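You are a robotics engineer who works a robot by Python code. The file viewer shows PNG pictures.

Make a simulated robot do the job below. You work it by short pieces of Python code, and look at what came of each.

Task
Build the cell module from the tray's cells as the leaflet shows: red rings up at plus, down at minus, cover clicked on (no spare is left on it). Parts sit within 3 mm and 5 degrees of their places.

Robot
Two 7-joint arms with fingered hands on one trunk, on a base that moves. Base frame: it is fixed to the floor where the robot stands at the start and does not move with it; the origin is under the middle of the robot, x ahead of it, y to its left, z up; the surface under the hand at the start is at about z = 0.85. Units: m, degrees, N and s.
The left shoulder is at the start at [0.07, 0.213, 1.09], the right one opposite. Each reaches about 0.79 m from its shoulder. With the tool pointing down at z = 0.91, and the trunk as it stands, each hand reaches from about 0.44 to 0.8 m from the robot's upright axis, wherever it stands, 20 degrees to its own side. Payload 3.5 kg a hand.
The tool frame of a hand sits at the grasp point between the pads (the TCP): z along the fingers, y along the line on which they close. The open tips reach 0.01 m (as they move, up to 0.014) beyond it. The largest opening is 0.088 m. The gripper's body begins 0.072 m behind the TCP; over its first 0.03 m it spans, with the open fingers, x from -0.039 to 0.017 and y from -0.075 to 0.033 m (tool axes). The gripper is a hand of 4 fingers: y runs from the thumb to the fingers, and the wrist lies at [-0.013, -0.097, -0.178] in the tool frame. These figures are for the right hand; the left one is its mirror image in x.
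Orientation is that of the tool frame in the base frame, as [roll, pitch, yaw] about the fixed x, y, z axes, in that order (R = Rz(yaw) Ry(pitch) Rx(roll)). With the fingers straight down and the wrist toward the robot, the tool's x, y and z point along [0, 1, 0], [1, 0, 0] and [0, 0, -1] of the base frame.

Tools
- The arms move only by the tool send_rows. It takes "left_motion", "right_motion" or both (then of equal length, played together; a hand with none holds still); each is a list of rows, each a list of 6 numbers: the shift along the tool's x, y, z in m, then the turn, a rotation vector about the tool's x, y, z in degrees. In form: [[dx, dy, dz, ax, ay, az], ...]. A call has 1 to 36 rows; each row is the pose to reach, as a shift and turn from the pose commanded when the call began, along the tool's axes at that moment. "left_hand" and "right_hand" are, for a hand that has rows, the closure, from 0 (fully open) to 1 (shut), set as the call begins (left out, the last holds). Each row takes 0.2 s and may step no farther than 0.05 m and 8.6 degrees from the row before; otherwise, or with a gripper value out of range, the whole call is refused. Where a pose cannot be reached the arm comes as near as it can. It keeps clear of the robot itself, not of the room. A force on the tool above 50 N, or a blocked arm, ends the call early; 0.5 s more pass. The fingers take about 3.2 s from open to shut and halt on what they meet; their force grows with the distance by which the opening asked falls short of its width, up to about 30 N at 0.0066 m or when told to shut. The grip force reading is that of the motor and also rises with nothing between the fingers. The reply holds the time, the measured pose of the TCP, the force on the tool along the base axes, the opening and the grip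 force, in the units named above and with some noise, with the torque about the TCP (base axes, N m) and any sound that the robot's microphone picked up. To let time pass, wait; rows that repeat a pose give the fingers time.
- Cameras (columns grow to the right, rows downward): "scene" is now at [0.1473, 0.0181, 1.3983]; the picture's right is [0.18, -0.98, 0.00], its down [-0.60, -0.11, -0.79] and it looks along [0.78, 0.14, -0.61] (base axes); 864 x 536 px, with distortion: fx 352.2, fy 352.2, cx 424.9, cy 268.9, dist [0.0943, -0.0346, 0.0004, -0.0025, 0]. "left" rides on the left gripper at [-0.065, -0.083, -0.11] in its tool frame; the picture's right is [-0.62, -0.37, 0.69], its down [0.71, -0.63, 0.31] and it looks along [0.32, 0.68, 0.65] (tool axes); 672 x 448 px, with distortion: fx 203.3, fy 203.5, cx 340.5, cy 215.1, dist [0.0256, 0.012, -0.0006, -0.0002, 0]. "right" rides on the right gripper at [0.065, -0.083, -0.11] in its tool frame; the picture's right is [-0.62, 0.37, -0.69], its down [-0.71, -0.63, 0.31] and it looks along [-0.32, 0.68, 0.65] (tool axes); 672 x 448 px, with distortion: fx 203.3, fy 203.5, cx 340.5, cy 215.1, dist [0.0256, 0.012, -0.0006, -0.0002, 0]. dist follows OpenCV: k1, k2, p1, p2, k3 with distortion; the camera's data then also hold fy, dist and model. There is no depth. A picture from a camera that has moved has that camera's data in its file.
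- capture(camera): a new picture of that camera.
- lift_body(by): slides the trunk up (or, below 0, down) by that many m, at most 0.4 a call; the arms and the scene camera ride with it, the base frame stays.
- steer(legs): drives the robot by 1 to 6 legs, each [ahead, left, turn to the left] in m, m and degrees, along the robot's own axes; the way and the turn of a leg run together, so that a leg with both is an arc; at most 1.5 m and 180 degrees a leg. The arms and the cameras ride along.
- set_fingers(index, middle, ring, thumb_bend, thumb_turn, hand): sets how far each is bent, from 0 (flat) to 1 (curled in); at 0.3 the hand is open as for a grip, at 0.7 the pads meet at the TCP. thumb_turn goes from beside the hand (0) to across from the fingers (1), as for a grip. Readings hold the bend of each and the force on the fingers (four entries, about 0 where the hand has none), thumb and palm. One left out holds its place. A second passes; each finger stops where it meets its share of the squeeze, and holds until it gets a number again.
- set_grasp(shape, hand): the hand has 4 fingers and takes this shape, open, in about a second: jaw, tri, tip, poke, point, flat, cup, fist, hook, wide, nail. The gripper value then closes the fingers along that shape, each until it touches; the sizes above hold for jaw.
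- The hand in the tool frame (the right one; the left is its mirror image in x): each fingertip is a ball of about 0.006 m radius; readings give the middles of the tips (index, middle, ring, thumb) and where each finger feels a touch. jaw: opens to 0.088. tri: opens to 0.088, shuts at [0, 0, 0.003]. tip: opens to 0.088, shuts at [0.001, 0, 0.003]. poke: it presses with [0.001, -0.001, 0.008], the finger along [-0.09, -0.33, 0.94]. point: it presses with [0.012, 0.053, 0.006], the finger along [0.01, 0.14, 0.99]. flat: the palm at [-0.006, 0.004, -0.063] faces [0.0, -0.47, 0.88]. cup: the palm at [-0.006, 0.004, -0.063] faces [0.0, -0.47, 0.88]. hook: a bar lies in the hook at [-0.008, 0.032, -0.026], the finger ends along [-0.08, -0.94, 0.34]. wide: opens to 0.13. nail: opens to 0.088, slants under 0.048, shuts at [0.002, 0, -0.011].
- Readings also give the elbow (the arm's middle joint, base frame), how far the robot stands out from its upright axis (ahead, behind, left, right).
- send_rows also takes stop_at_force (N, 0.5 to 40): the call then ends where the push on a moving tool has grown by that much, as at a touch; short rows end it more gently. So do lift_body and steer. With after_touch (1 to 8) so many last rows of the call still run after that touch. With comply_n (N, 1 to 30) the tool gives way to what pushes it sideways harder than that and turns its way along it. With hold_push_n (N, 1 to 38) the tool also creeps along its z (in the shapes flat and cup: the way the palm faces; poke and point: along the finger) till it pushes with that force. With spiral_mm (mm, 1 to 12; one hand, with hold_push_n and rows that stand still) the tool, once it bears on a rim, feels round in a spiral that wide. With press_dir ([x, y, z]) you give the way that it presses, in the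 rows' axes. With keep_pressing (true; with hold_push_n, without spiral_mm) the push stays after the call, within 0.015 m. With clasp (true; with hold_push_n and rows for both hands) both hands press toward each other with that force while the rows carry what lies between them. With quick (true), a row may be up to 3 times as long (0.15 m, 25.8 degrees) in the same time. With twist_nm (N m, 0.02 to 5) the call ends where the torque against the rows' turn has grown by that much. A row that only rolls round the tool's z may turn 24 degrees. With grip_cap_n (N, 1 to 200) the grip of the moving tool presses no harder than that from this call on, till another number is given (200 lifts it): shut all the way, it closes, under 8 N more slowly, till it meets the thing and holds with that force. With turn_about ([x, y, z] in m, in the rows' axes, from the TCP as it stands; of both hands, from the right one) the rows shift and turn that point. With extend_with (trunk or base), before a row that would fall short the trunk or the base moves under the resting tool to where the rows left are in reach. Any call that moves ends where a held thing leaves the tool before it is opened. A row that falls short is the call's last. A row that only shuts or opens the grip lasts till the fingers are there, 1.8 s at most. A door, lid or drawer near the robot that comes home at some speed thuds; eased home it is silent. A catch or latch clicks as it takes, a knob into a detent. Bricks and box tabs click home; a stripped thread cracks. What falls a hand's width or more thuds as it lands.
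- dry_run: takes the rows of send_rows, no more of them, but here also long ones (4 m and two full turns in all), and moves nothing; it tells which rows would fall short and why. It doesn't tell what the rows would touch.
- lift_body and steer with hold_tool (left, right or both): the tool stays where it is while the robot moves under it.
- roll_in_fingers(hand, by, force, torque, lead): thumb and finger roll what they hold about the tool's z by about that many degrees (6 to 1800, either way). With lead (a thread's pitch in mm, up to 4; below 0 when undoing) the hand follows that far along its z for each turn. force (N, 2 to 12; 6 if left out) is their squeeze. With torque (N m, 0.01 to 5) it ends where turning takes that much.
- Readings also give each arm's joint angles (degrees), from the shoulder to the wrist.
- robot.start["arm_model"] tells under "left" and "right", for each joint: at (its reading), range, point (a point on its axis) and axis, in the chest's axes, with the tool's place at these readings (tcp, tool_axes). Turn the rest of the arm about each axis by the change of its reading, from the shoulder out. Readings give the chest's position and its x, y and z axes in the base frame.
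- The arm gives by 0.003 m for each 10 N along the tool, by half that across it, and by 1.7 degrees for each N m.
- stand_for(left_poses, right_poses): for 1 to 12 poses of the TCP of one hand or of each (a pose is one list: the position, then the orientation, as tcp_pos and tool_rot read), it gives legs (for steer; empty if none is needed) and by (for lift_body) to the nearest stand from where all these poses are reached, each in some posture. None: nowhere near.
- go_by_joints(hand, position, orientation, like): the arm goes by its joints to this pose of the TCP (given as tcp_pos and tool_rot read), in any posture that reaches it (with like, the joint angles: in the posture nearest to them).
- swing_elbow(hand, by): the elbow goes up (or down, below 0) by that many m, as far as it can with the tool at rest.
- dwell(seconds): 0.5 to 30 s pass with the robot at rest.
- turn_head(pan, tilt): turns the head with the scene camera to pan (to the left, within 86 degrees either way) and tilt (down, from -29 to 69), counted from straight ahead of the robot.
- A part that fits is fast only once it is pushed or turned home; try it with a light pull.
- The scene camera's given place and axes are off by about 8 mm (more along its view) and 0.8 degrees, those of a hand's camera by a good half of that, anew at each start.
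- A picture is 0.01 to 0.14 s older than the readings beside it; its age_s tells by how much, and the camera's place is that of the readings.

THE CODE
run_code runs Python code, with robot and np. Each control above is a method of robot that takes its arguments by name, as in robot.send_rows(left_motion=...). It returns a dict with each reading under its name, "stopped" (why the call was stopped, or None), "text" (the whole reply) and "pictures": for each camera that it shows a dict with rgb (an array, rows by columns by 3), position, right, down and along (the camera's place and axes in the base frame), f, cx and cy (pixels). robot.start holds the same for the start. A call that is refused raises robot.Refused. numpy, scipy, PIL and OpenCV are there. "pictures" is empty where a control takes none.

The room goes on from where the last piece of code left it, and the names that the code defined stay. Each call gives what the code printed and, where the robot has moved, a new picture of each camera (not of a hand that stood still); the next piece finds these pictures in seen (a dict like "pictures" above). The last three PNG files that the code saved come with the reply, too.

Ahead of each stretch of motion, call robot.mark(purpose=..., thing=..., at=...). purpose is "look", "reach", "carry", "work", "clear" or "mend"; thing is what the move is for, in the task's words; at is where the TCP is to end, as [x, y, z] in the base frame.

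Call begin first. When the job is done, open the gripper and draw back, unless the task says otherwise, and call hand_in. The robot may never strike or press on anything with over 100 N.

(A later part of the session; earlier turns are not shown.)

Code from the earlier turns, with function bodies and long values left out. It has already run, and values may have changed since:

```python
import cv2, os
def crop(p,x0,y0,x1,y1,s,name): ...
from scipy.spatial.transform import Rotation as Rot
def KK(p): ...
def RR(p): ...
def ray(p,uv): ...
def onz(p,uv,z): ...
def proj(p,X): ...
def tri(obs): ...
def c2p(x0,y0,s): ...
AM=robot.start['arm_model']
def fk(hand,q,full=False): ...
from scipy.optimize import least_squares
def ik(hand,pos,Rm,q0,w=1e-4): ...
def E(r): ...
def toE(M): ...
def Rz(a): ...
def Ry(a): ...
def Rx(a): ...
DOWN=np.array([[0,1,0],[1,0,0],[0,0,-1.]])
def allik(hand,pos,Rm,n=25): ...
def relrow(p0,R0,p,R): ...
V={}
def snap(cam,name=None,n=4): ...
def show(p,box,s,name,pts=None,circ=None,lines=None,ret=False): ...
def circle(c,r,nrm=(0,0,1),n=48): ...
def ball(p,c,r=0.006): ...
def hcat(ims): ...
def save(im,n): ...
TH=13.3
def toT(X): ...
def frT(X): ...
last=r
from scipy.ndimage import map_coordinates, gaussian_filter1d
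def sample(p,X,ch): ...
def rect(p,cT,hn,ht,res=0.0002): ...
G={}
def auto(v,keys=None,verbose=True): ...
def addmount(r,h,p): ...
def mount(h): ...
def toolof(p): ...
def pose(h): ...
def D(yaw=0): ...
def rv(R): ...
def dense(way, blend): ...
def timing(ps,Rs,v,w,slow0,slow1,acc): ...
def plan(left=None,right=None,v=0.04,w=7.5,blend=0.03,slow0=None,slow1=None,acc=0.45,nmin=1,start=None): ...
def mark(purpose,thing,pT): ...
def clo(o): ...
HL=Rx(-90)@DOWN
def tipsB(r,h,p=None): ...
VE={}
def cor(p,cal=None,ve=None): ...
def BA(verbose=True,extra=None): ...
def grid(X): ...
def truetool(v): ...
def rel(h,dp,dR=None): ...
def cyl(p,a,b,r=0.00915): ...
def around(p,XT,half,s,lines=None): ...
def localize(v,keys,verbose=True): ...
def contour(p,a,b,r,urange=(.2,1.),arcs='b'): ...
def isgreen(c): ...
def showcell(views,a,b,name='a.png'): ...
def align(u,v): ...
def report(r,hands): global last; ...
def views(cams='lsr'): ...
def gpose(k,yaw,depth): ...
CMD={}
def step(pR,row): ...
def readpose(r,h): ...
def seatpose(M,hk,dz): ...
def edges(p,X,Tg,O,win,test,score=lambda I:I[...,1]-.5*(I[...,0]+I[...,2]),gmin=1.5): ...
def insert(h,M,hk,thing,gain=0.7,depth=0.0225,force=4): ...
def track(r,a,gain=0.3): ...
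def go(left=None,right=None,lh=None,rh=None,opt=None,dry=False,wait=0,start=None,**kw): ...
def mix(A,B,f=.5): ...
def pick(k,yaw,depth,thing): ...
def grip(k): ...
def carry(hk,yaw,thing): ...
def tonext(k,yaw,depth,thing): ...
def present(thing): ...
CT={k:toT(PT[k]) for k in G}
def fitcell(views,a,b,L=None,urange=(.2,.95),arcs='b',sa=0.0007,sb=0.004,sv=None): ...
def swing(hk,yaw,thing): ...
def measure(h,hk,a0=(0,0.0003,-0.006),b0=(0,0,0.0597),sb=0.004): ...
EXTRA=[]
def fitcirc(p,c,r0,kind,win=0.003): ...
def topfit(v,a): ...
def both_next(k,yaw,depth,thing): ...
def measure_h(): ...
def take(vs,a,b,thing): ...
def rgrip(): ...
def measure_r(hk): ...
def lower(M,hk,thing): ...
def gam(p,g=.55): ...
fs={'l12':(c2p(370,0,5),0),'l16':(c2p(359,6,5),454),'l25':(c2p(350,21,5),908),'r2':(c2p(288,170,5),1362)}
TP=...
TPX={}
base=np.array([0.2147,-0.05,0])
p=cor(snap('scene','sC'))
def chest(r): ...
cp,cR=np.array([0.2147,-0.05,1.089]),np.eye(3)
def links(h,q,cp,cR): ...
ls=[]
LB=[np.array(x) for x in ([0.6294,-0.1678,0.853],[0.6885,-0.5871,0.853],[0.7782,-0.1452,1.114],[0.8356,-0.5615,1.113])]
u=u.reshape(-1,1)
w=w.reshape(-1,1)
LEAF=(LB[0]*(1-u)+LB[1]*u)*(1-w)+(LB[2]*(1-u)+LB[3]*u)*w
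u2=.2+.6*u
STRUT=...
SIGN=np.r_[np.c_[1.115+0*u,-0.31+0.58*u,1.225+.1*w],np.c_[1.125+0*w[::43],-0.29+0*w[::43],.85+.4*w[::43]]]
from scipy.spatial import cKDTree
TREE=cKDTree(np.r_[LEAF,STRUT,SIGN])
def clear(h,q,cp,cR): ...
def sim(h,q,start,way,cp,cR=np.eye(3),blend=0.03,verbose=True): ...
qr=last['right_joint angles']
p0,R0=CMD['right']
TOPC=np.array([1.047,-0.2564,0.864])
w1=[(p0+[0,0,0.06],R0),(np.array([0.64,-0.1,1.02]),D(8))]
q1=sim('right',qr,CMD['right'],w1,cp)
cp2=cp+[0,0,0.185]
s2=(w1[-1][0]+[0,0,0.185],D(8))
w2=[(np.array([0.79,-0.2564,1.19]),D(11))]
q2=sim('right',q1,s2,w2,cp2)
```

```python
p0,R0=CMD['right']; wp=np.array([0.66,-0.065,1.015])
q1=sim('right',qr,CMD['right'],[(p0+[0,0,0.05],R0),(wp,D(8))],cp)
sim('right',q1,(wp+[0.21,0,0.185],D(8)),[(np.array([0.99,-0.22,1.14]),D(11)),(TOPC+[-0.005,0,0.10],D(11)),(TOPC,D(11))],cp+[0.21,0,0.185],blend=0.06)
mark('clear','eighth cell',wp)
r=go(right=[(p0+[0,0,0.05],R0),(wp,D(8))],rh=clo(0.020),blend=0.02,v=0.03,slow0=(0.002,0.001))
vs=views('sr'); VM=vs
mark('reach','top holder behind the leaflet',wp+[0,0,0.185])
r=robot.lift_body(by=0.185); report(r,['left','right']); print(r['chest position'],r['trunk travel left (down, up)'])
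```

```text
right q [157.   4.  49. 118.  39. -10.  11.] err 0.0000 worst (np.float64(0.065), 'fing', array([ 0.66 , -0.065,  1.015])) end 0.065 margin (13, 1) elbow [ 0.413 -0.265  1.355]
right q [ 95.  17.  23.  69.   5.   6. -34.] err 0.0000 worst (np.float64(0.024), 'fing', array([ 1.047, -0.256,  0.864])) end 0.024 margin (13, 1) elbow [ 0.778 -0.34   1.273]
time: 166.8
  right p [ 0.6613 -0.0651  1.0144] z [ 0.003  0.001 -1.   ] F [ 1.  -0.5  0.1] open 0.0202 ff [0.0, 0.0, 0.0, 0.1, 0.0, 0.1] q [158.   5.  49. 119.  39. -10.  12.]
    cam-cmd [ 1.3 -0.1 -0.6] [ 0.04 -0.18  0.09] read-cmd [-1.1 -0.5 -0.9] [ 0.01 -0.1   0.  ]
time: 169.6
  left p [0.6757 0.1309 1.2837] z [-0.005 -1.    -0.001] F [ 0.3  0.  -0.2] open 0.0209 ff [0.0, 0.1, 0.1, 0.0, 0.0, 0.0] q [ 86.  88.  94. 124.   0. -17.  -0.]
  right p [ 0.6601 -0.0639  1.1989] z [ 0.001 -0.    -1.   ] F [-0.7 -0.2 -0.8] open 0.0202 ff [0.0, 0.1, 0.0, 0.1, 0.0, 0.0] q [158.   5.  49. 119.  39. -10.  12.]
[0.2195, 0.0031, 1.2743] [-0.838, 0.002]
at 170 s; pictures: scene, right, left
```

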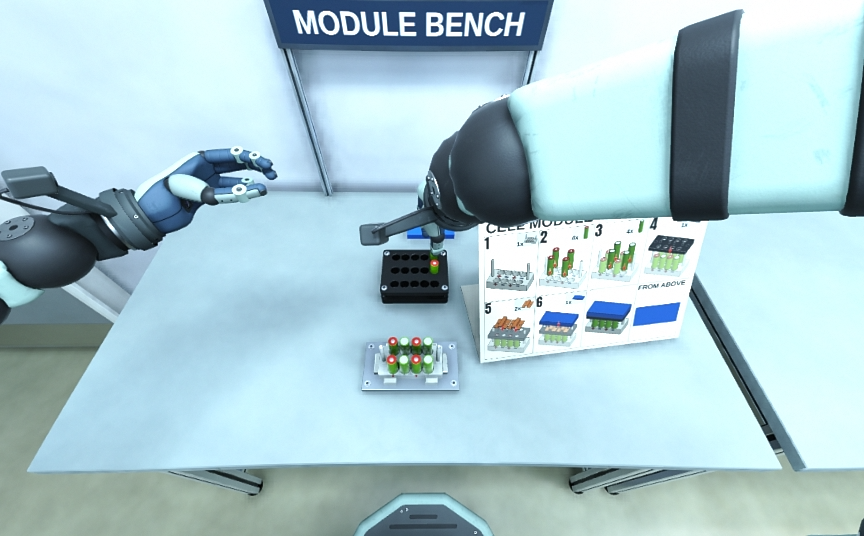

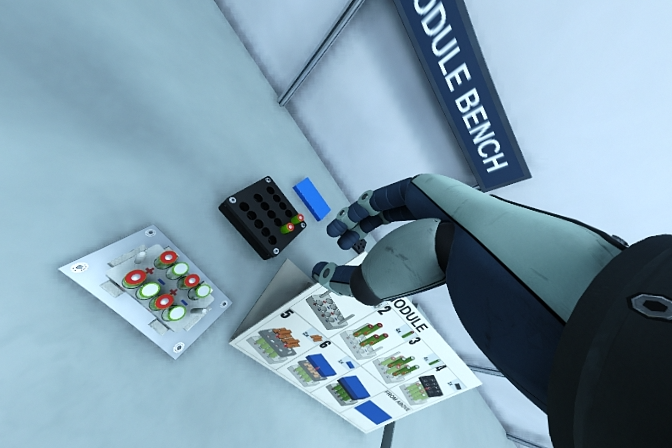

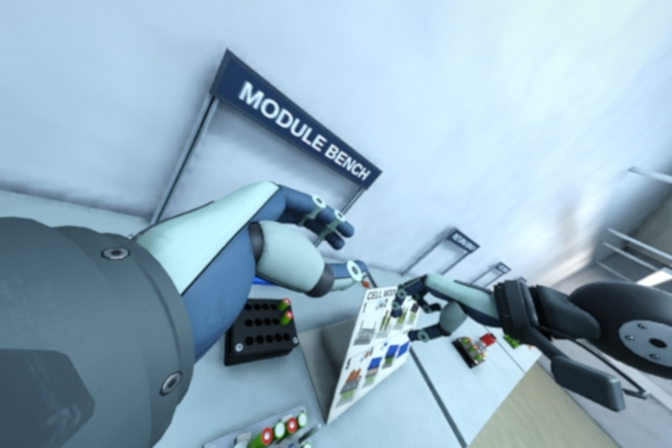

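```python
CMD={h:(CMD[h][0]+[0,0,0.185],CMD[h][1]) for h in CMD}
vs=views('sr')
for v in VM+vs: localize(v,EXTRA)
for hk in sorted(k for k in G if k[0]=='H'):
    X=frT(CT[hk]+[0,0,0.045]); obs=[]
    for v in ['r28','r32']+VM+vs:
        if (v=='r28' and hk in('Hb1','Hb2','Hb3')) or (v=='r32' and hk=='Hb3'): continue
        f=fitcirc(cor(v),X,*((.0088,'cell') if hk[2] in '02' else (.0073,'disc',.002)))
        if f and f[2]<.4 and f[3]>20: obs.append((cor(v),proj(cor(v),f[0])[0]))
    if len(obs)>1: Y,e=tri(obs); print(hk,len(obs),np.round((toT(Y)-CT[hk])*1e3,1),np.abs(e).max())
def drive(nT,tT,head=0.,opt={}):
    b=last['robot x, y, heading']; p=toT([b[0],b[1],0]); h0=b[2]-TH; dh=head-h0
    d=Rz(-(h0+dh/2))@(np.array([nT,tT,0])-p); d/=np.sinc(np.radians(dh/2)/np.pi)
    before={h:mix(pose(h),readpose(last,h)) for h in CMD}
    r=robot.steer(legs=[[float(d[0]),float(d[1]),float(dh)]],**opt); report(r,['left','right'])
    b=r['robot x, y, heading']; print('base',toT([b[0],b[1],0]),b[2]-TH)
    for h in CMD: CMD[h]=mix(pose(h),readpose(r,h))
    return r
def body():
    b=last['robot x, y, heading']; return toT([b[0],b[1],1.276-last['trunk travel left (down, up)'][1]]),Rz(b[2]-TH)
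mark('reach','top holder behind the leaflet',wp+[0.21,0,0.185])
r=drive(0.425,-0.05,-0.3)
```

```text
s33 4 res 0.04 [-0.1 -0.  -0. ] [-0.01  0.03 -0.01]
r33 4 res 0.18 [-1.4  0.3 -0.1] [ 0.06  0.15 -0.19]
s34 4 res 0.04 [-0.1 -0.  -0. ] [-0.    0.03 -0.  ]
r34 4 res 0.14 [0.2 0.1 0. ] [ 0.06 -0.08 -0.13]
Hb0 6 [ 0.8 -0.1 44.7] 0.1
Hb1 5 [ 0.7  0.3 44.5] 0.4
Hb2 5 [-0.2 -0.3 45.1] 0.1
Hb3 4 [ 0.2  0.4 45. ] 0.3
Hf0 6 [ 0.2  0.1 45. ] 0.2
Hf1 6 [-0.2  0.  45.5] 0.3
Hf2 6 [ 0.3 -0.1 45.7] 0.4
Hf3 6 [-0.1  0.3 46.3] 0.4
time: 172.1
  left p [0.8896 0.1307 1.2841] z [-0.004 -1.    -0.   ] F [ 0.7 -0.5 -0.6] open 0.0209 ff [0.0, 0.0, 0.1, 0.2, 0.0, 0.0] q [ 86.  88.  94. 124.   0. -17.  -0.]
  right p [ 0.8739 -0.0637  1.1988] z [ 0.002  0.001 -1.   ] F [-1.1  0.4 -0.2] open 0.0202 ff [0.0, 0.0, 0.0, 0.0, 0.0, 0.1] q [158.   5.  49. 119.  39. -10.  12.]
base [ 0.4225 -0.0485  0.    ] 0.09999999999999964
at 172 s; pictures: scene, right, left
```

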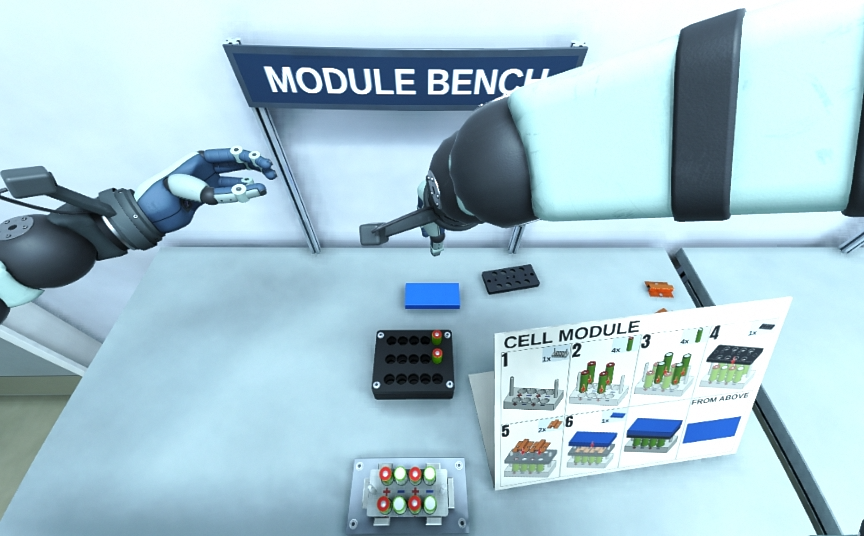

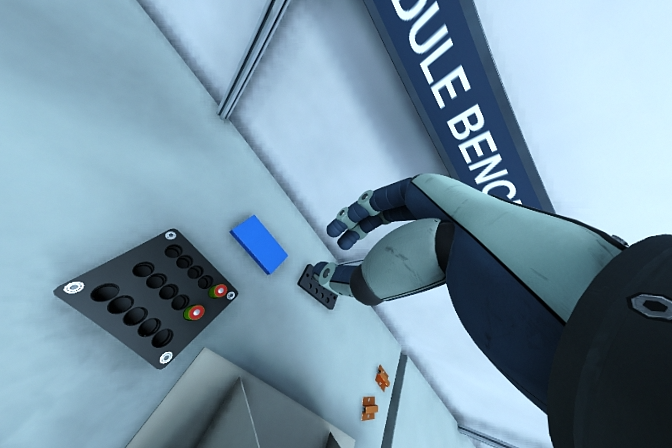

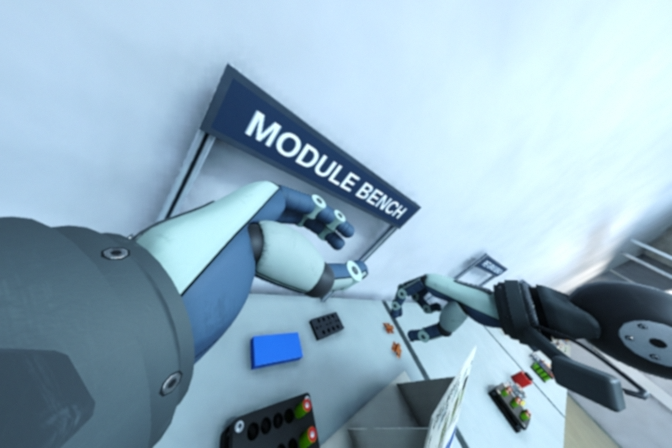

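```python
vs=views('srl'); VN=vs; print(vs,toT(last['chest position']))
localize(vs[0],EXTRA+['Cf4','Cb4']); localize(vs[1],['Cf4','Cb4']); localize(vs[2],['Cf4','Cb4'])
def rectg(p,c,hn,ht,res=0.0003,stepm=0.02):
    im=rect(p,c,hn,ht,res).copy()
    for n in np.arange(np.ceil((c[0]-hn)/stepm)*stepm,c[0]+hn,stepm):
        y=int((c[0]+hn-n)/res); cv2.line(im,(0,y),(8,y),(255,0,255),1); cv2.putText(im,'%.2f'%n,(10,y+4),0,.4,(255,0,255))
    for t in np.arange(np.ceil((c[1]-ht)/stepm)*stepm,c[1]+ht,stepm):
        x=int((c[1]+ht-t)/res); cv2.line(im,(x,0),(x,8),(255,0,255),1); cv2.putText(im,'%.2f'%t,(x-18,20),0,.4,(255,0,255))
    return im
save(hcat([rectg(gam(cor(v)),[1.047,-0.2564,0.864],.06,.08) for v in vs]),'a.png')
save(hcat([rectg(cor(v),[0.99,-0.59,0.855],.09,.07) for v in vs]),'b.png')
save(hcat([rectg(cor(v),[1.0,-0.07,0.872],.06,.08) for v in vs]),'c.png')
```

```text
['s35', 'r35', 'l35'] [ 0.4284 -0.0472  1.2745]
s35 6 res 0.10 [-0.   0.  -0.1] [ 0.02  0.04 -0.  ]
r35 2 res 0.11 [ 0.   0.2 -0.2] [0.1  0.01 0.02]
l35 no features
at 172 s; pictures: a.png, b.png, c.png
```

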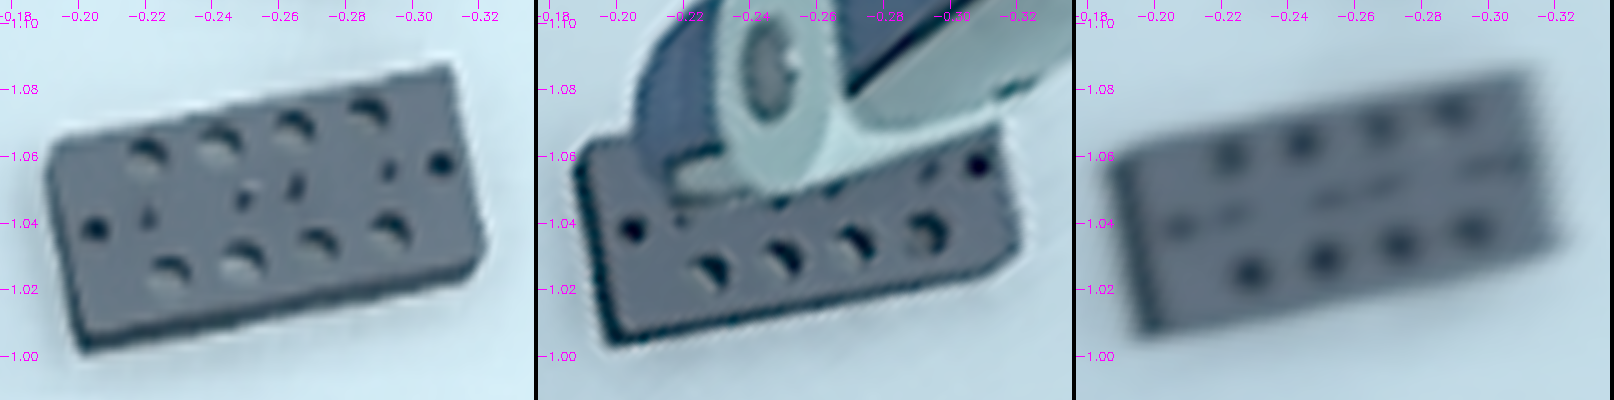

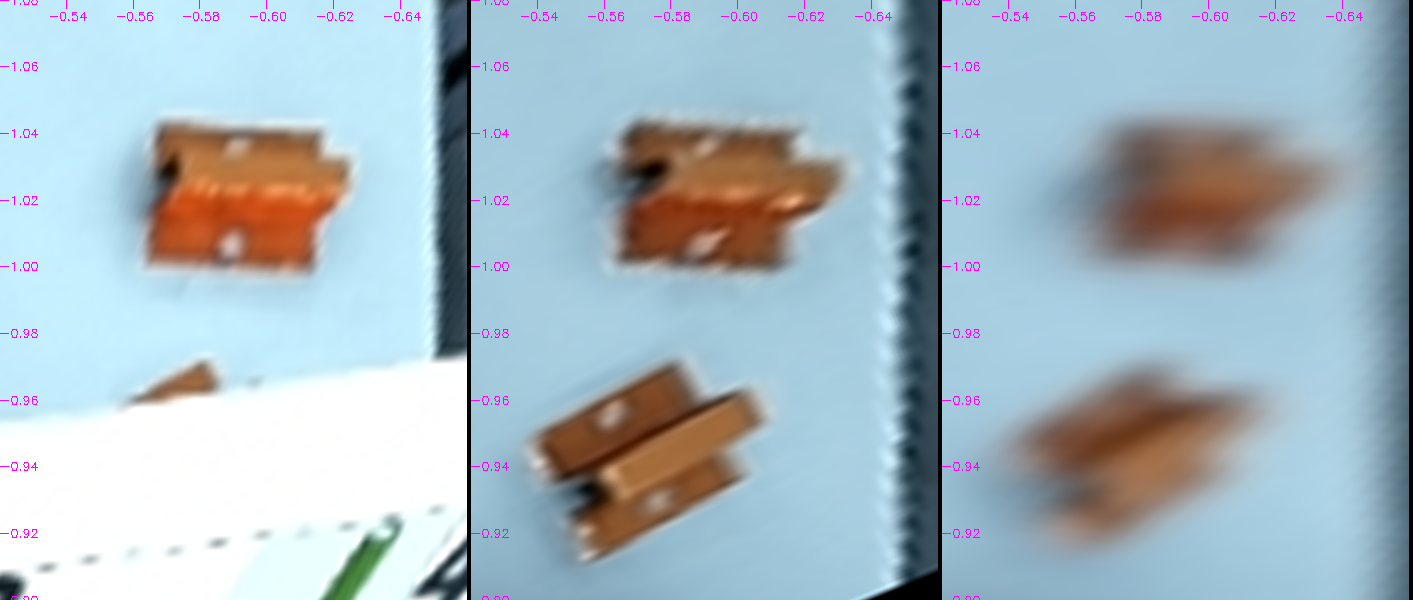

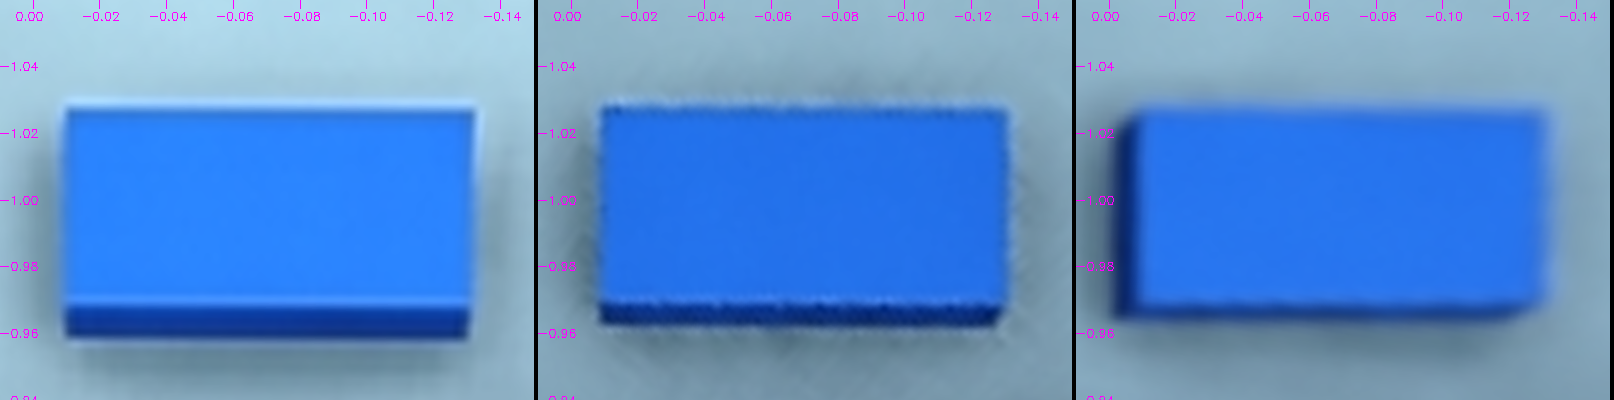

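```python
def body():
    c=toT(last['chest position']); return c,Rz(-TH)@np.array(last['chest axes']).T
TOPC=np.array([1.0478,-0.2568,0.864]); Rt=D(10.8)
way=[(np.array([0.985,-0.21,1.15]),Rt),(TOPC+[-0.004,0,0.11],Rt),(TOPC+[0,0,0.03],Rt)]
sim('right',last['right_joint angles'],CMD['right'],way,*body(),blend=0.06)
mark('reach','top holder',way[-1][0])
r=go(right=way,rh=clo(0.072),blend=0.06,v=0.035,slow1=(0.03,0.015))
print(r['right_fingertips'],clear('right',r['right_joint angles'],*body()))
sim('right',last['right_joint angles'],CMD['right'],[(TOPC,Rt)],*body())
vs=views('srl')
save(hcat([rectg(gam(cor(v)),TOPC,.06,.08) for v in vs]),'a.png')
```

```text
right q [101.  19.  23.  75.   7.   7. -34.] err 0.0000 worst (np.float64(0.023), 'fing', array([ 1.048, -0.257,  0.894])) end 0.023 margin (13, 1) elbow [ 0.778 -0.346  1.301]
time: 175.6
  right p [ 1.0489 -0.2577  0.8938] z [-0.    -0.003 -1.   ] F [-0.7  0.1 -0.6] open 0.0727 ff [0.1, 0.1, 0.0, 0.1, 0.0, 0.1] q [101.  19.  22.  75.   7.   7. -33.]
    cam-cmd [ 1.1 -0.9 -0.2] [-0.15  0.03 -0.26] read-cmd [ 0.8 -1.2 -0. ] [-0.12  0.08 -0.3 ]
[[0.0074, 0.0422, 0.0033], [-0.0069, 0.0416, 0.0039], [-0.0201, -0.0058, -0.047], [-0.0006, -0.0427, 0.0025]] (np.float64(0.02229460969411977), 'fing')
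right q [ 95.  17.  22.  70.   5.   7. -34.] err 0.0000 worst (np.float64(0.022), 'fing', array([ 1.048, -0.257,  0.894])) end 0.023 margin (40, 2) elbow [ 0.781 -0.34   1.275]
at 176 s; pictures: scene, right, a.png
```

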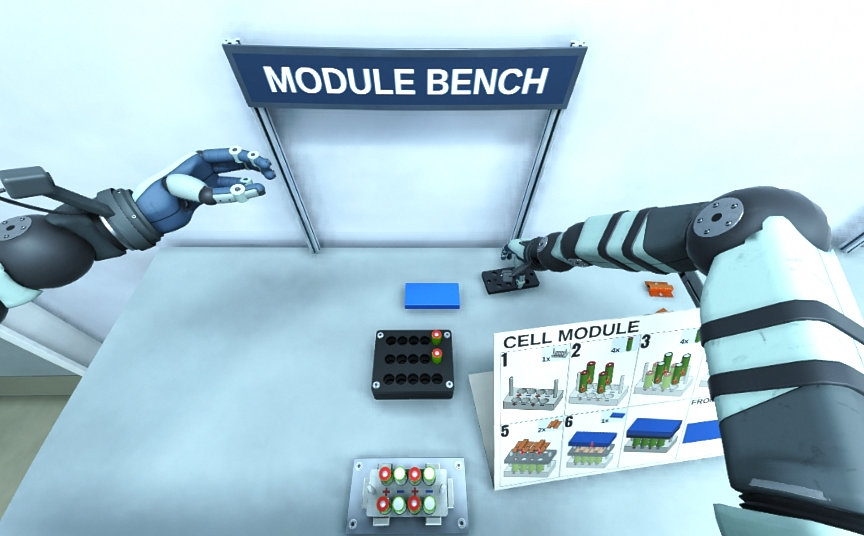

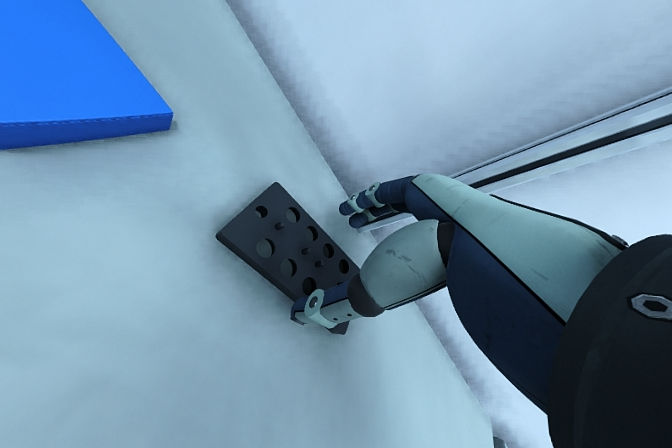

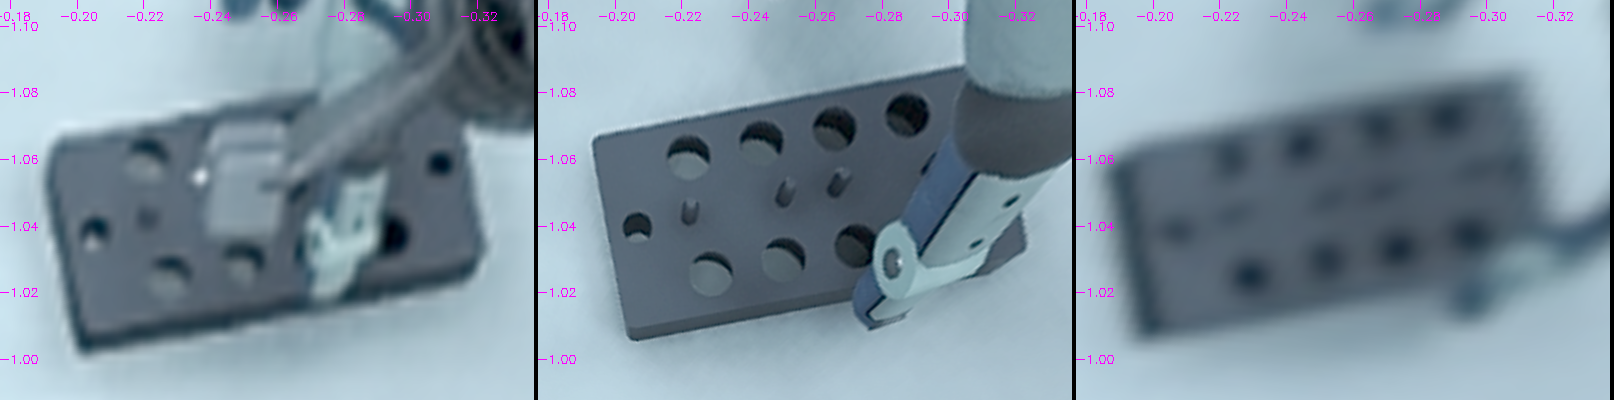

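```python
g=TOPC+[0,0,-0.0008]
mark('reach','top holder',g)
r=go(right=[(g,Rt)],v=0.005,acc=0.8,opt=dict(stop_at_force=3))
v,=views('r'); save(rectg(gam(cor(v)),TOPC,.06,.08,0.0002),'a.png')
```

```text
time: 177.5
  right p [ 1.0488 -0.2566  0.8629] z [-0.002 -0.004 -1.   ] F [-0.3  0.3  0.4] open 0.0727 ff [0.1, 0.0, 0.0, 0.0, 0.0, 0.0] q [ 96.  17.  22.  70.   4.   7. -34.]
    cam-cmd [ 1.   0.2 -0.3] [-0.23  0.1   0.16] read-cmd [-1.1 -0.3 -1.5] [-0.22  0.06  0.2 ]
at 178 s; pictures: scene, right, a.png
```

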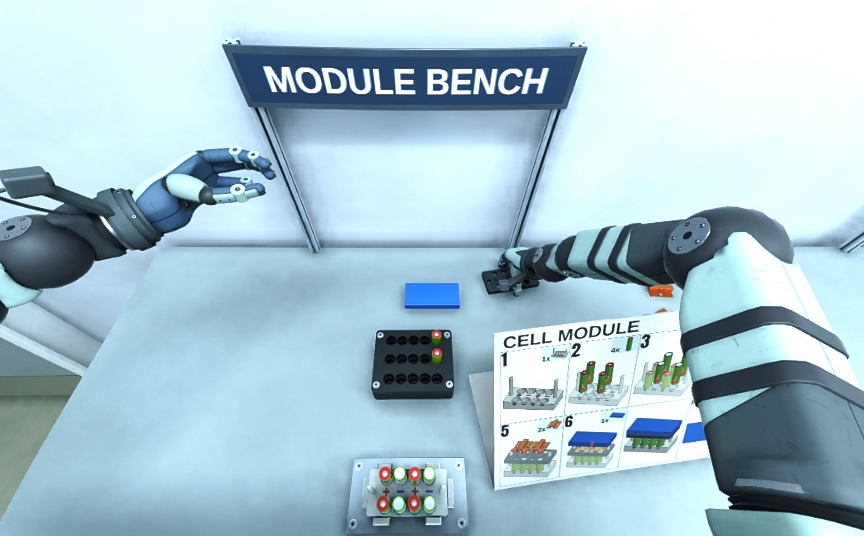

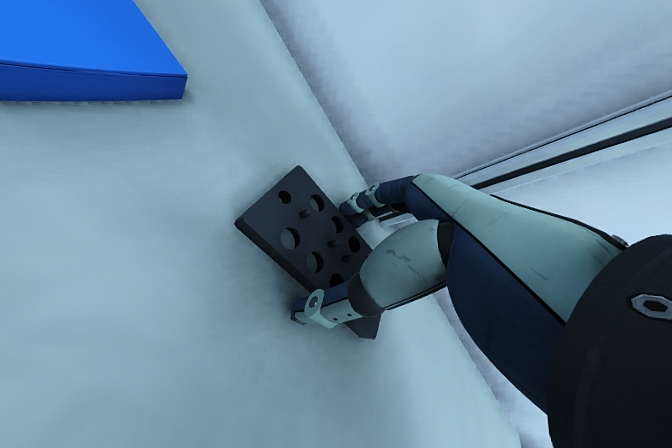

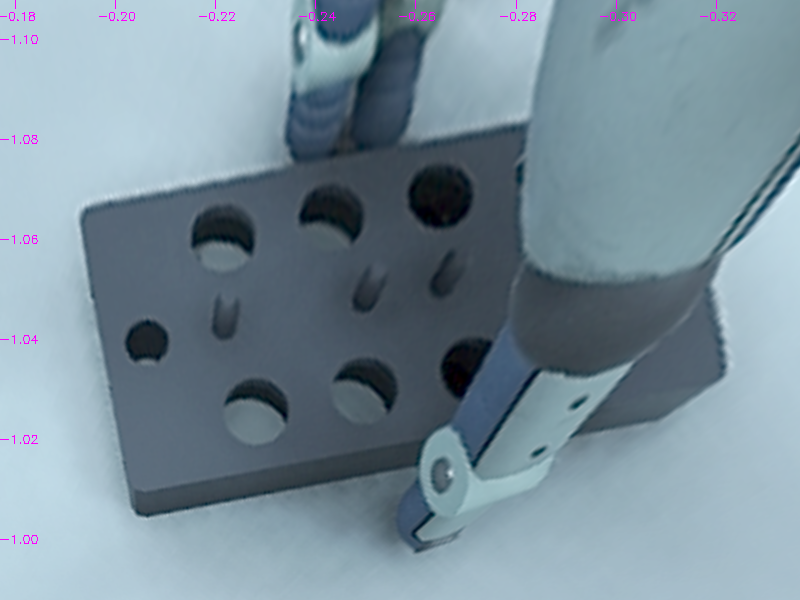

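```python
r=robot.send_rows(right_motion=[[0]*6],right_hand=1,grip_cap_n=14); report(r,['right']); print(r['right_fingertips'])
ff=r['right_finger forces']; VG,=views('r')
assert min(ff[0],ff[1])>1.5 and ff[4]>5 and r['right_opening']>0.05
way=[(TOPC+[-0.004,0,0.11],Rt),(np.array([0.98,-0.2,1.16]),D(8)),(np.array([0.87,-0.1,1.19]),D(5))]
sim('right',last['right_joint angles'],CMD['right'],way,*body(),blend=0.06)
mark('carry','top holder to the module',way[-1][0])
r=go(right=way,blend=0.06,v=0.03,slow0=(0.02,0.008)); print(r['right_fingertips'])
v,=views('r'); save(hcat([show(gam(V[x]),(220,150,400,350),4,'',ret=True) for x in (VG,v)]),'a.png')
```

```text
time: 179.2
  right p [ 1.0488 -0.2566  0.8629] z [-0.002 -0.004 -1.   ] F [1.  0.4 0.4] open 0.0553 ff [6.9, 6.1, 0.0, 0.0, 12.9, 0.1] q [ 96.  17.  22.  70.   4.   7. -34.]
    touch [[0.0064, 0.0288, 0.0024], [-0.0069, 0.0291, 0.003], None, [0.0004, -0.0305, 0.003]]
[[0.0077, 0.0317, 0.0029], [-0.0084, 0.032, 0.003], [-0.0209, -0.006, -0.051], [0.0005, -0.0342, 0.0032]]
right q [158.   8.  46. 123.  39.  -7.  12.] err 0.0000 worst (np.float64(0.023), 'fing', array([ 1.047, -0.257,  0.879])) end 0.082 margin (12, 1) elbow [ 0.622 -0.284  1.542]
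time: 183.4
  right p [ 0.8707 -0.1002  1.191 ] z [ 0.005  0.002 -1.   ] F [ 0.2  1.4 -0.7] open 0.0553 ff [6.7, 6.6, 0.0, 0.0, 13.5, 0.0] q [159.   9.  46. 124.  39.  -7.  12.]
    touch [[0.0069, 0.0288, 0.0031], [-0.008, 0.0296, 0.0022], None, [0.0, -0.0309, 0.0033]]
    cam-cmd [ 0.7 -0.2  1. ] [ 0.1  -0.31  0.3 ] read-cmd [ 0.  -1.4  1.2] [ 0.13 -0.29  0.3 ]
[[0.0077, 0.0317, 0.0029], [-0.0084, 0.032, 0.003], [-0.0215, -0.0037, -0.0552], [0.0005, -0.0349, 0.0029]]
at 183 s; pictures: scene, right, a.png
```

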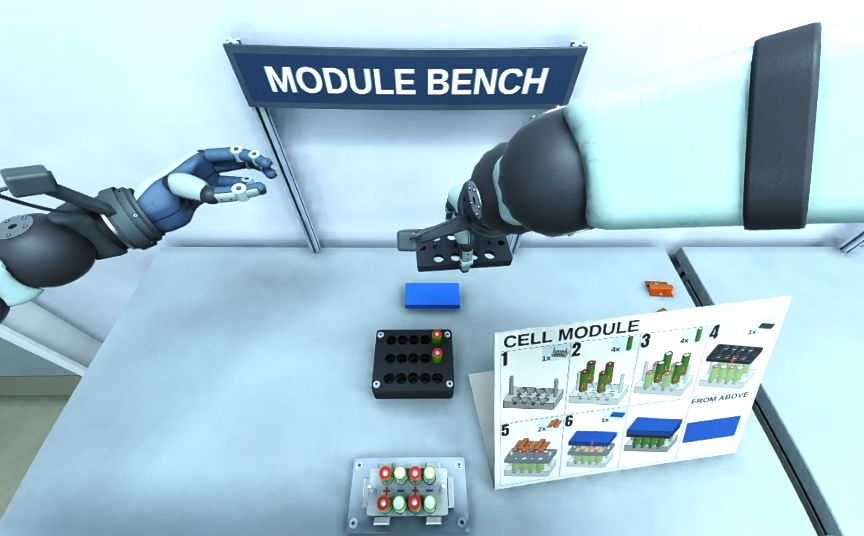

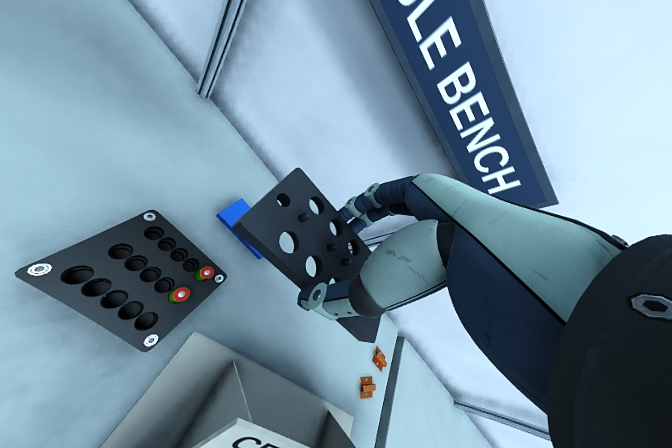

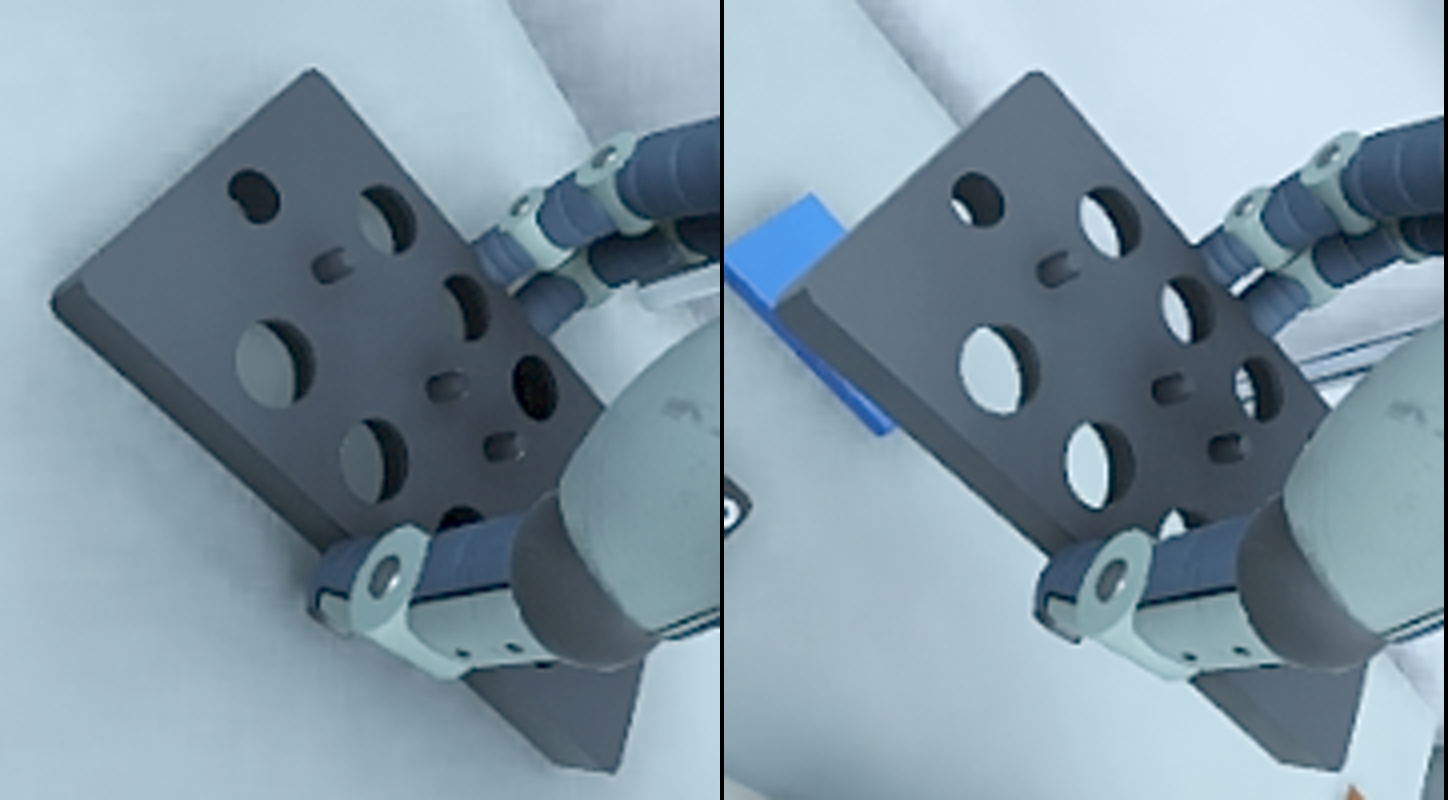

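```python
MC=np.mean([CT[k] for k in G if k[0]=='H'],0); ax=(CT['Hf0']+CT['Hb0']-CT['Hf3']-CT['Hb3']); MYAW=np.degrees(np.arctan2(-ax[0],ax[1])); print(MC,MYAW)
mark('carry','top holder to the module',[0.66,-0.02,1.19])
r=drive(0.21,0.035,0.)
sim('right',last['right_joint angles'],CMD['right'],[(MC+[0,0,0.15],D(0)),(MC+[0,0,0.048],D(0))],*body())
ims=[];BX={}
for v in ['r28','r32','r33','l13','l15','s18']:
    col=[]
    for sgn in (1,-1):
        p=cor(v); c=MC+[0,sgn*0.0526,0]; uv=proj(p,frT(c+[0,0,0.06]))[0]; box=(int(uv[0]-14),int(uv[1]-14),int(uv[0]-14)+28,int(uv[1]-14)+28); BX[v,sgn]=box
        col.append(show(p,box,10,'',ret=True,lines=cyl(p,c,c+[0,0,0.06],.0036)[1:],pts=[frT(c+[0,0,0.064])]))
    ims.append(np.vstack(col))
save(hcat(ims),'a.png')
```

```text
[ 0.6249 -0.0257  0.8812] -0.29758069903349355
time: 185.6
  left p [0.678  0.2164 1.2852] z [-0.005 -1.    -0.   ] F [-0.5 -0.3  0. ] open 0.0209 ff [0.0, 0.1, 0.0, 0.1, 0.0, 0.0] q [ 86.  88.  94. 124.   0. -17.  -0.]
  right p [ 0.6589 -0.0149  1.1931] z [ 0.006 -0.001 -1.   ] F [ 0.1  0.1 -0.9] open 0.0553 ff [6.8, 5.8, 0.1, 0.0, 12.7, 0.1] q [159.   9.  46. 124.  40.  -7.  12.]
    touch [[0.007, 0.0289, 0.0036], [-0.007, 0.0292, 0.0024], None, [0.0003, -0.0307, 0.0033]]
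base [0.2184 0.0356 0.    ] -0.20000000000000107
right q [118. -14.  31. 123.  42.  36.  36.] err 0.0000 worst (np.float64(0.103), 'fing', array([ 0.625, -0.026,  0.929])) end 0.103 margin (9, 2) elbow [ 0.545 -0.09   1.383]
at 186 s; pictures: scene, right, left, a.png
```

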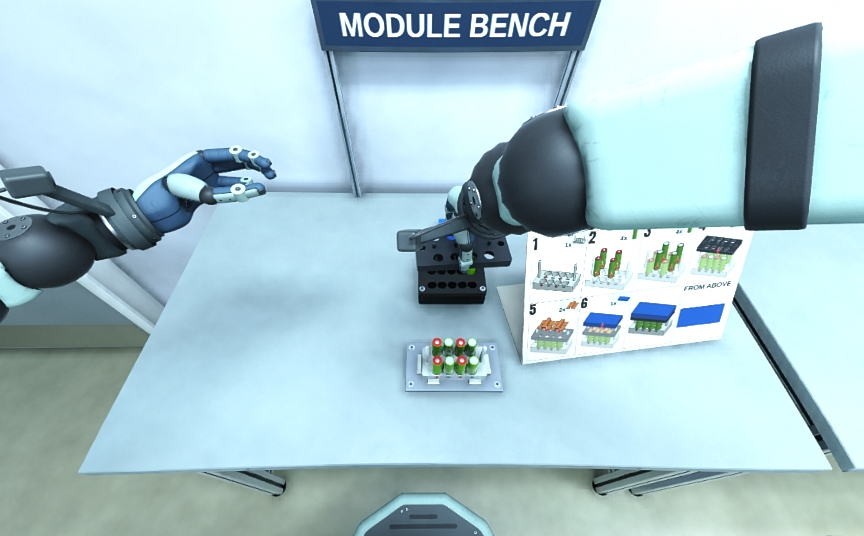

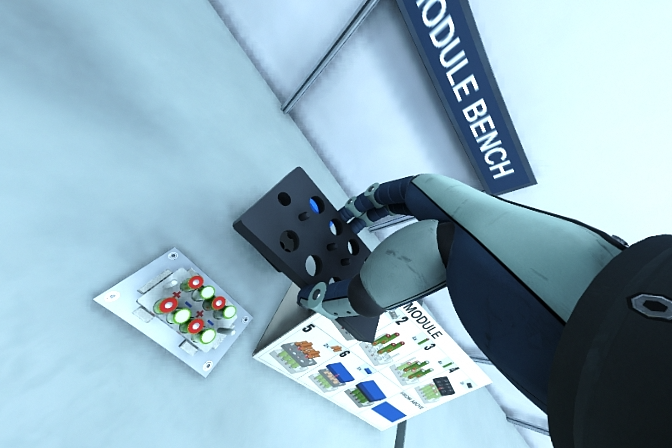

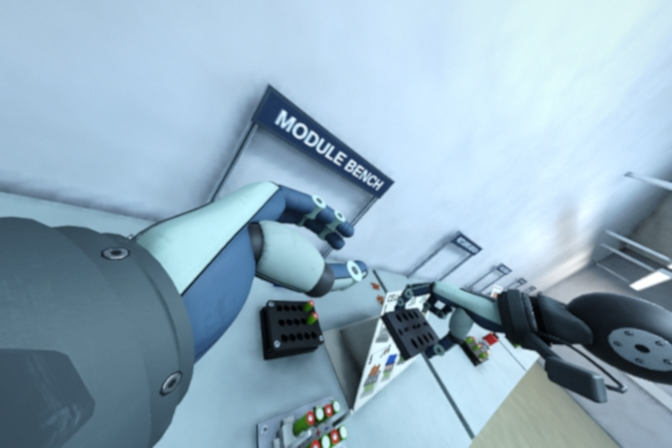

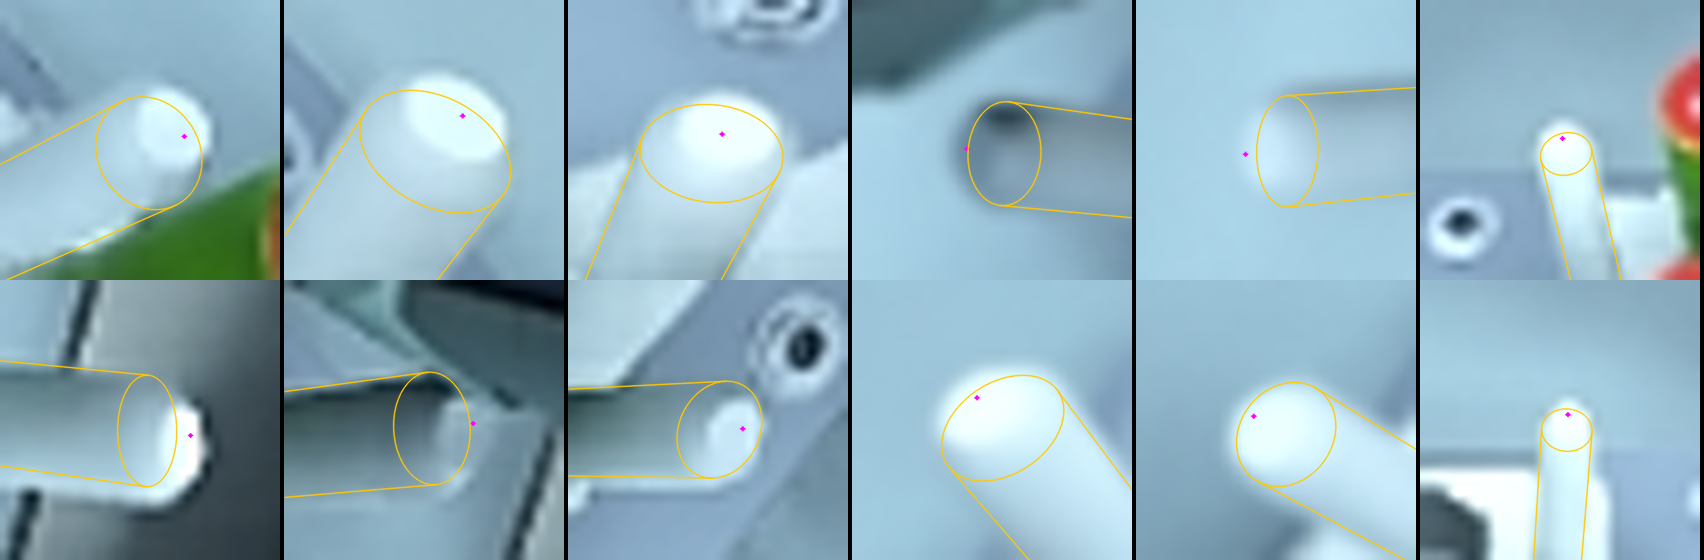

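```python
def bp(v,sgn,u,w):
    i=['r28','r32','r33','l13','l15','s18'].index(v); b=BX[v,sgn]; return cor(v),c2p(b[0],b[1],10)(u-284*i,w-(0 if sgn>0 else 280))
PL,e=tri([bp('r28',1,172,128),bp('r32',1,455,117),bp('r33',1,725,131),bp('l13',1,968,152),bp('s18',1,1562,138)]); print(toT(PL),e)
PR,e=tri([bp('r28',-1,184,444),bp('r33',-1,735,438),bp('l13',-1,983,406),bp('l15',-1,1262,420),bp('s18',-1,1568,417)]); print(toT(PR),e)
PL,PR=toT(PL),toT(PR); print((PL+PR)/2,np.linalg.norm(PL-PR),np.degrees(np.arctan2(PR[0]-PL[0],PL[1]-PR[1])))
def ecirc(c,r,n=20,a0=0,a1=360):
    t=np.radians(np.linspace(a0,a1,n,endpoint=False)); d=np.c_[np.cos(t),np.sin(t),0*t]; return np.array(c)+r*d,np.c_[-d[:,1],d[:,0],0*t]
def eline(a,b,n=14,m=.08):
    a=np.array(a,float);b=np.array(b,float);u=np.linspace(m,1-m,n)[:,None]; return a+(b-a)*u,np.tile((b-a)/np.linalg.norm(b-a),(n,1))
def plate_model(s):
    hw,hl,th,rb,rp,dp=s; El=[ecirc([x,y,0],rb) for x in(-.018,.018) for y in(-.03375,-.01125,.01125,.03375)]+[ecirc([0,y,0],rp) for y in(-dp,dp)]
    El+=[eline([hw,-hl,0],[hw,hl,0],30),eline([-hw,hl,0],[hw,hl,0]),eline([-hw,-hl,0],[hw,-hl,0],20),eline([-hw,-hl,-th],[-hw,hl,-th],36,.02),eline([-hw,-hl,0],[-hw,hl,0],24)]
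    return El
def gedges(p,X,Tg,win,gmin=.6):
    uv=proj(p,X); tg=proj(p,X+Tg*1e-4)-uv; n=np.c_[-tg[:,1],tg[:,0]]; n/=np.linalg.norm(n,axis=1)[:,None]
    s=np.arange(-win-2,win+2.01,.25); Q=(uv[:,None,:]+n[:,None,:]*s[None,:,None]).astype(np.float32)
    I=cv2.remap(p['rgb'].astype(np.float32),Q[...,0],Q[...,1],cv2.INTER_CUBIC)
    g=np.linalg.norm(gaussian_filter1d(I,2,axis=1,order=1),axis=2)/1.7; E_=np.zeros(len(uv)); ok=np.zeros(len(uv),bool)
    for i in range(len(uv)):
        js=np.arange(8,len(s)-8); js=js[(g[i,js]>=g[i,js-1])&(g[i,js]>=g[i,js+1])&(g[i,js]>gmin)]
        if len(js)==0: continue
        j=js[np.argmax(g[i,js])]; w=np.clip(g[i,j-4:j+5]-.6*g[i,j],0,None); E_[i]=(w*s[j-4:j+5]).sum()/w.sum(); ok[i]=True
    return uv+n*E_[:,None],n,ok
def fitmodel(vws,model,c0,R0,s0,ss,sp=0.002,sr=2.,wins=(4,2.5,1.5),masks=None,sv=None):
    ps0=[cor(v) for v in vws]; nv=len(vws); s0=np.array(s0,float); ns=len(s0); x=np.zeros(6+ns+3*nv)
    sv=np.repeat(sv or [0.00015 if v in VE else (0.0003 if v[0]=='s' else 0.001) for v in vws],3)
    def geo(x):
        El=model(s0+x[6:6+ns]); R=Rot.from_rotvec(x[3:6]).as_matrix()@R0
        return frT(c0+x[:3]+np.vstack([e[0] for e in El])@R.T),frT(np.vstack([e[1] for e in El])@R.T)
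    def cams(x): return [dict(p,position=p['position']+d) for p,d in zip(ps0,x[6+ns:].reshape(-1,3))]
    for win in wins:
        Ed=[gedges(p,*geo(x),win) for p in cams(x)]
        for v,(e,n,ok) in zip(vws,Ed):
            for poly in (masks or {}).get(v,[]):
                ok&=np.array([cv2.pointPolygonTest(np.array(poly,np.float32),tuple(map(float,q)),False)<0 for q in e])
        def fun(x):
            X=geo(x)[0]; r=np.concatenate([((proj(p,X)-e)*n).sum(1)[ok] for p,(e,n,ok) in zip(cams(x),Ed)])/(.25*win)
            return np.r_[np.sign(r)*np.sqrt(np.log1p(r*r)),x[:3]/sp,x[3:6]/np.radians(sr),x[6:6+ns]/ss,x[6+ns:]/sv]
        f=least_squares(fun,x,x_scale=1e-3); x=f.x
    for v,d in zip(vws,x[6+ns:].reshape(-1,3)): VE[v]=VE.get(v,np.zeros(6))+np.r_[d,0,0,0]
    R=Rot.from_rotvec(x[3:6]).as_matrix()@R0
    print('n',[int(e[2].sum()) for e in Ed],'c',c0+x[:3],'rot',np.round(rv(R),2),'shape',np.round((s0+x[6:6+ns])*1e3,2),'views',np.round(toT(x[6+ns:].reshape(-1,3))*1e3,1).tolist())
    return c0+x[:3],R,s0+x[6:6+ns]
def mlines(model,c,R,s): return [frT(c+e[0]@R.T) for e in model(s)]
THUMB=[(296,290),(318,279),(347,277),(360,262),(375,245),(420,200),(460,330),(378,317),(333,322),(296,310)]
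S0=[.0295,.0612,.0115,.0064,.0043,.053]
c,R,SP=fitmodel([VG],plate_model,TOPC,Rz(10.8),S0,0.001,sr=np.array([.15,.15,2]),masks={VG:[THUMB]},sv=[1e-5])
pp,Rr_=truetool(VG); PIN=(Rr_.T@(c-pp),Rr_.T@R); print('in tool',PIN[0],rv(DOWN@PIN[1]))
v,=views('r'); pp,Rr_=truetool(v)
c,R,_=fitmodel([v],plate_model,pp+Rr_@PIN[0],Rr_@PIN[1],SP,1e-5,sp=.0007,sr=.7,masks={v:[THUMB]},sv=[1e-5]); PIN=(Rr_.T@(c-pp),Rr_.T@R); print('in tool',PIN[0],rv(DOWN@PIN[1]))
show(gam(cor(v)),(220,150,400,350),5,'a.png',lines=mlines(plate_model,c,R,SP))
```

```text
[0.6255 0.0274 0.944 ] [array([0.3, 0.2]), array([ 0.2, -0.2]), array([-0.3, -0.1]), array([ 0.2, -0.3]), array([-0.2,  0.1])]
[ 0.6243 -0.0783  0.945 ] [array([ 0.1, -0.1]), array([ 0.1, -0.3]), array([ 0.3, -0.4]), array([-0.1,  0.1]), array([-0.1,  0.2])]
[ 0.6249 -0.0255  0.9445] 0.10567113063804782 -0.6419837876620288
n [197] c [ 1.0485 -0.2588  0.8623] rot [-0.07  0.01 10.18] shape [29.8  62.21 11.79  6.63  4.48 52.93] views [[-0.0, 0.0, 0.0]]
in tool [-0.0022 -0.0006  0.0006] [ 0.1208 -0.1247 -0.7714]
n [206] c [ 0.6584 -0.0171  1.1925] rot [ 1.29 -0.61  4.75] shape [29.8  62.21 11.79  6.63  4.48 52.93] views [[0.0, 0.0, -0.0]]
in tool [-0.0022 -0.0007  0.0006] [ 1.3436 -0.3172 -0.4734]
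at 186 s; pictures: a.png
```

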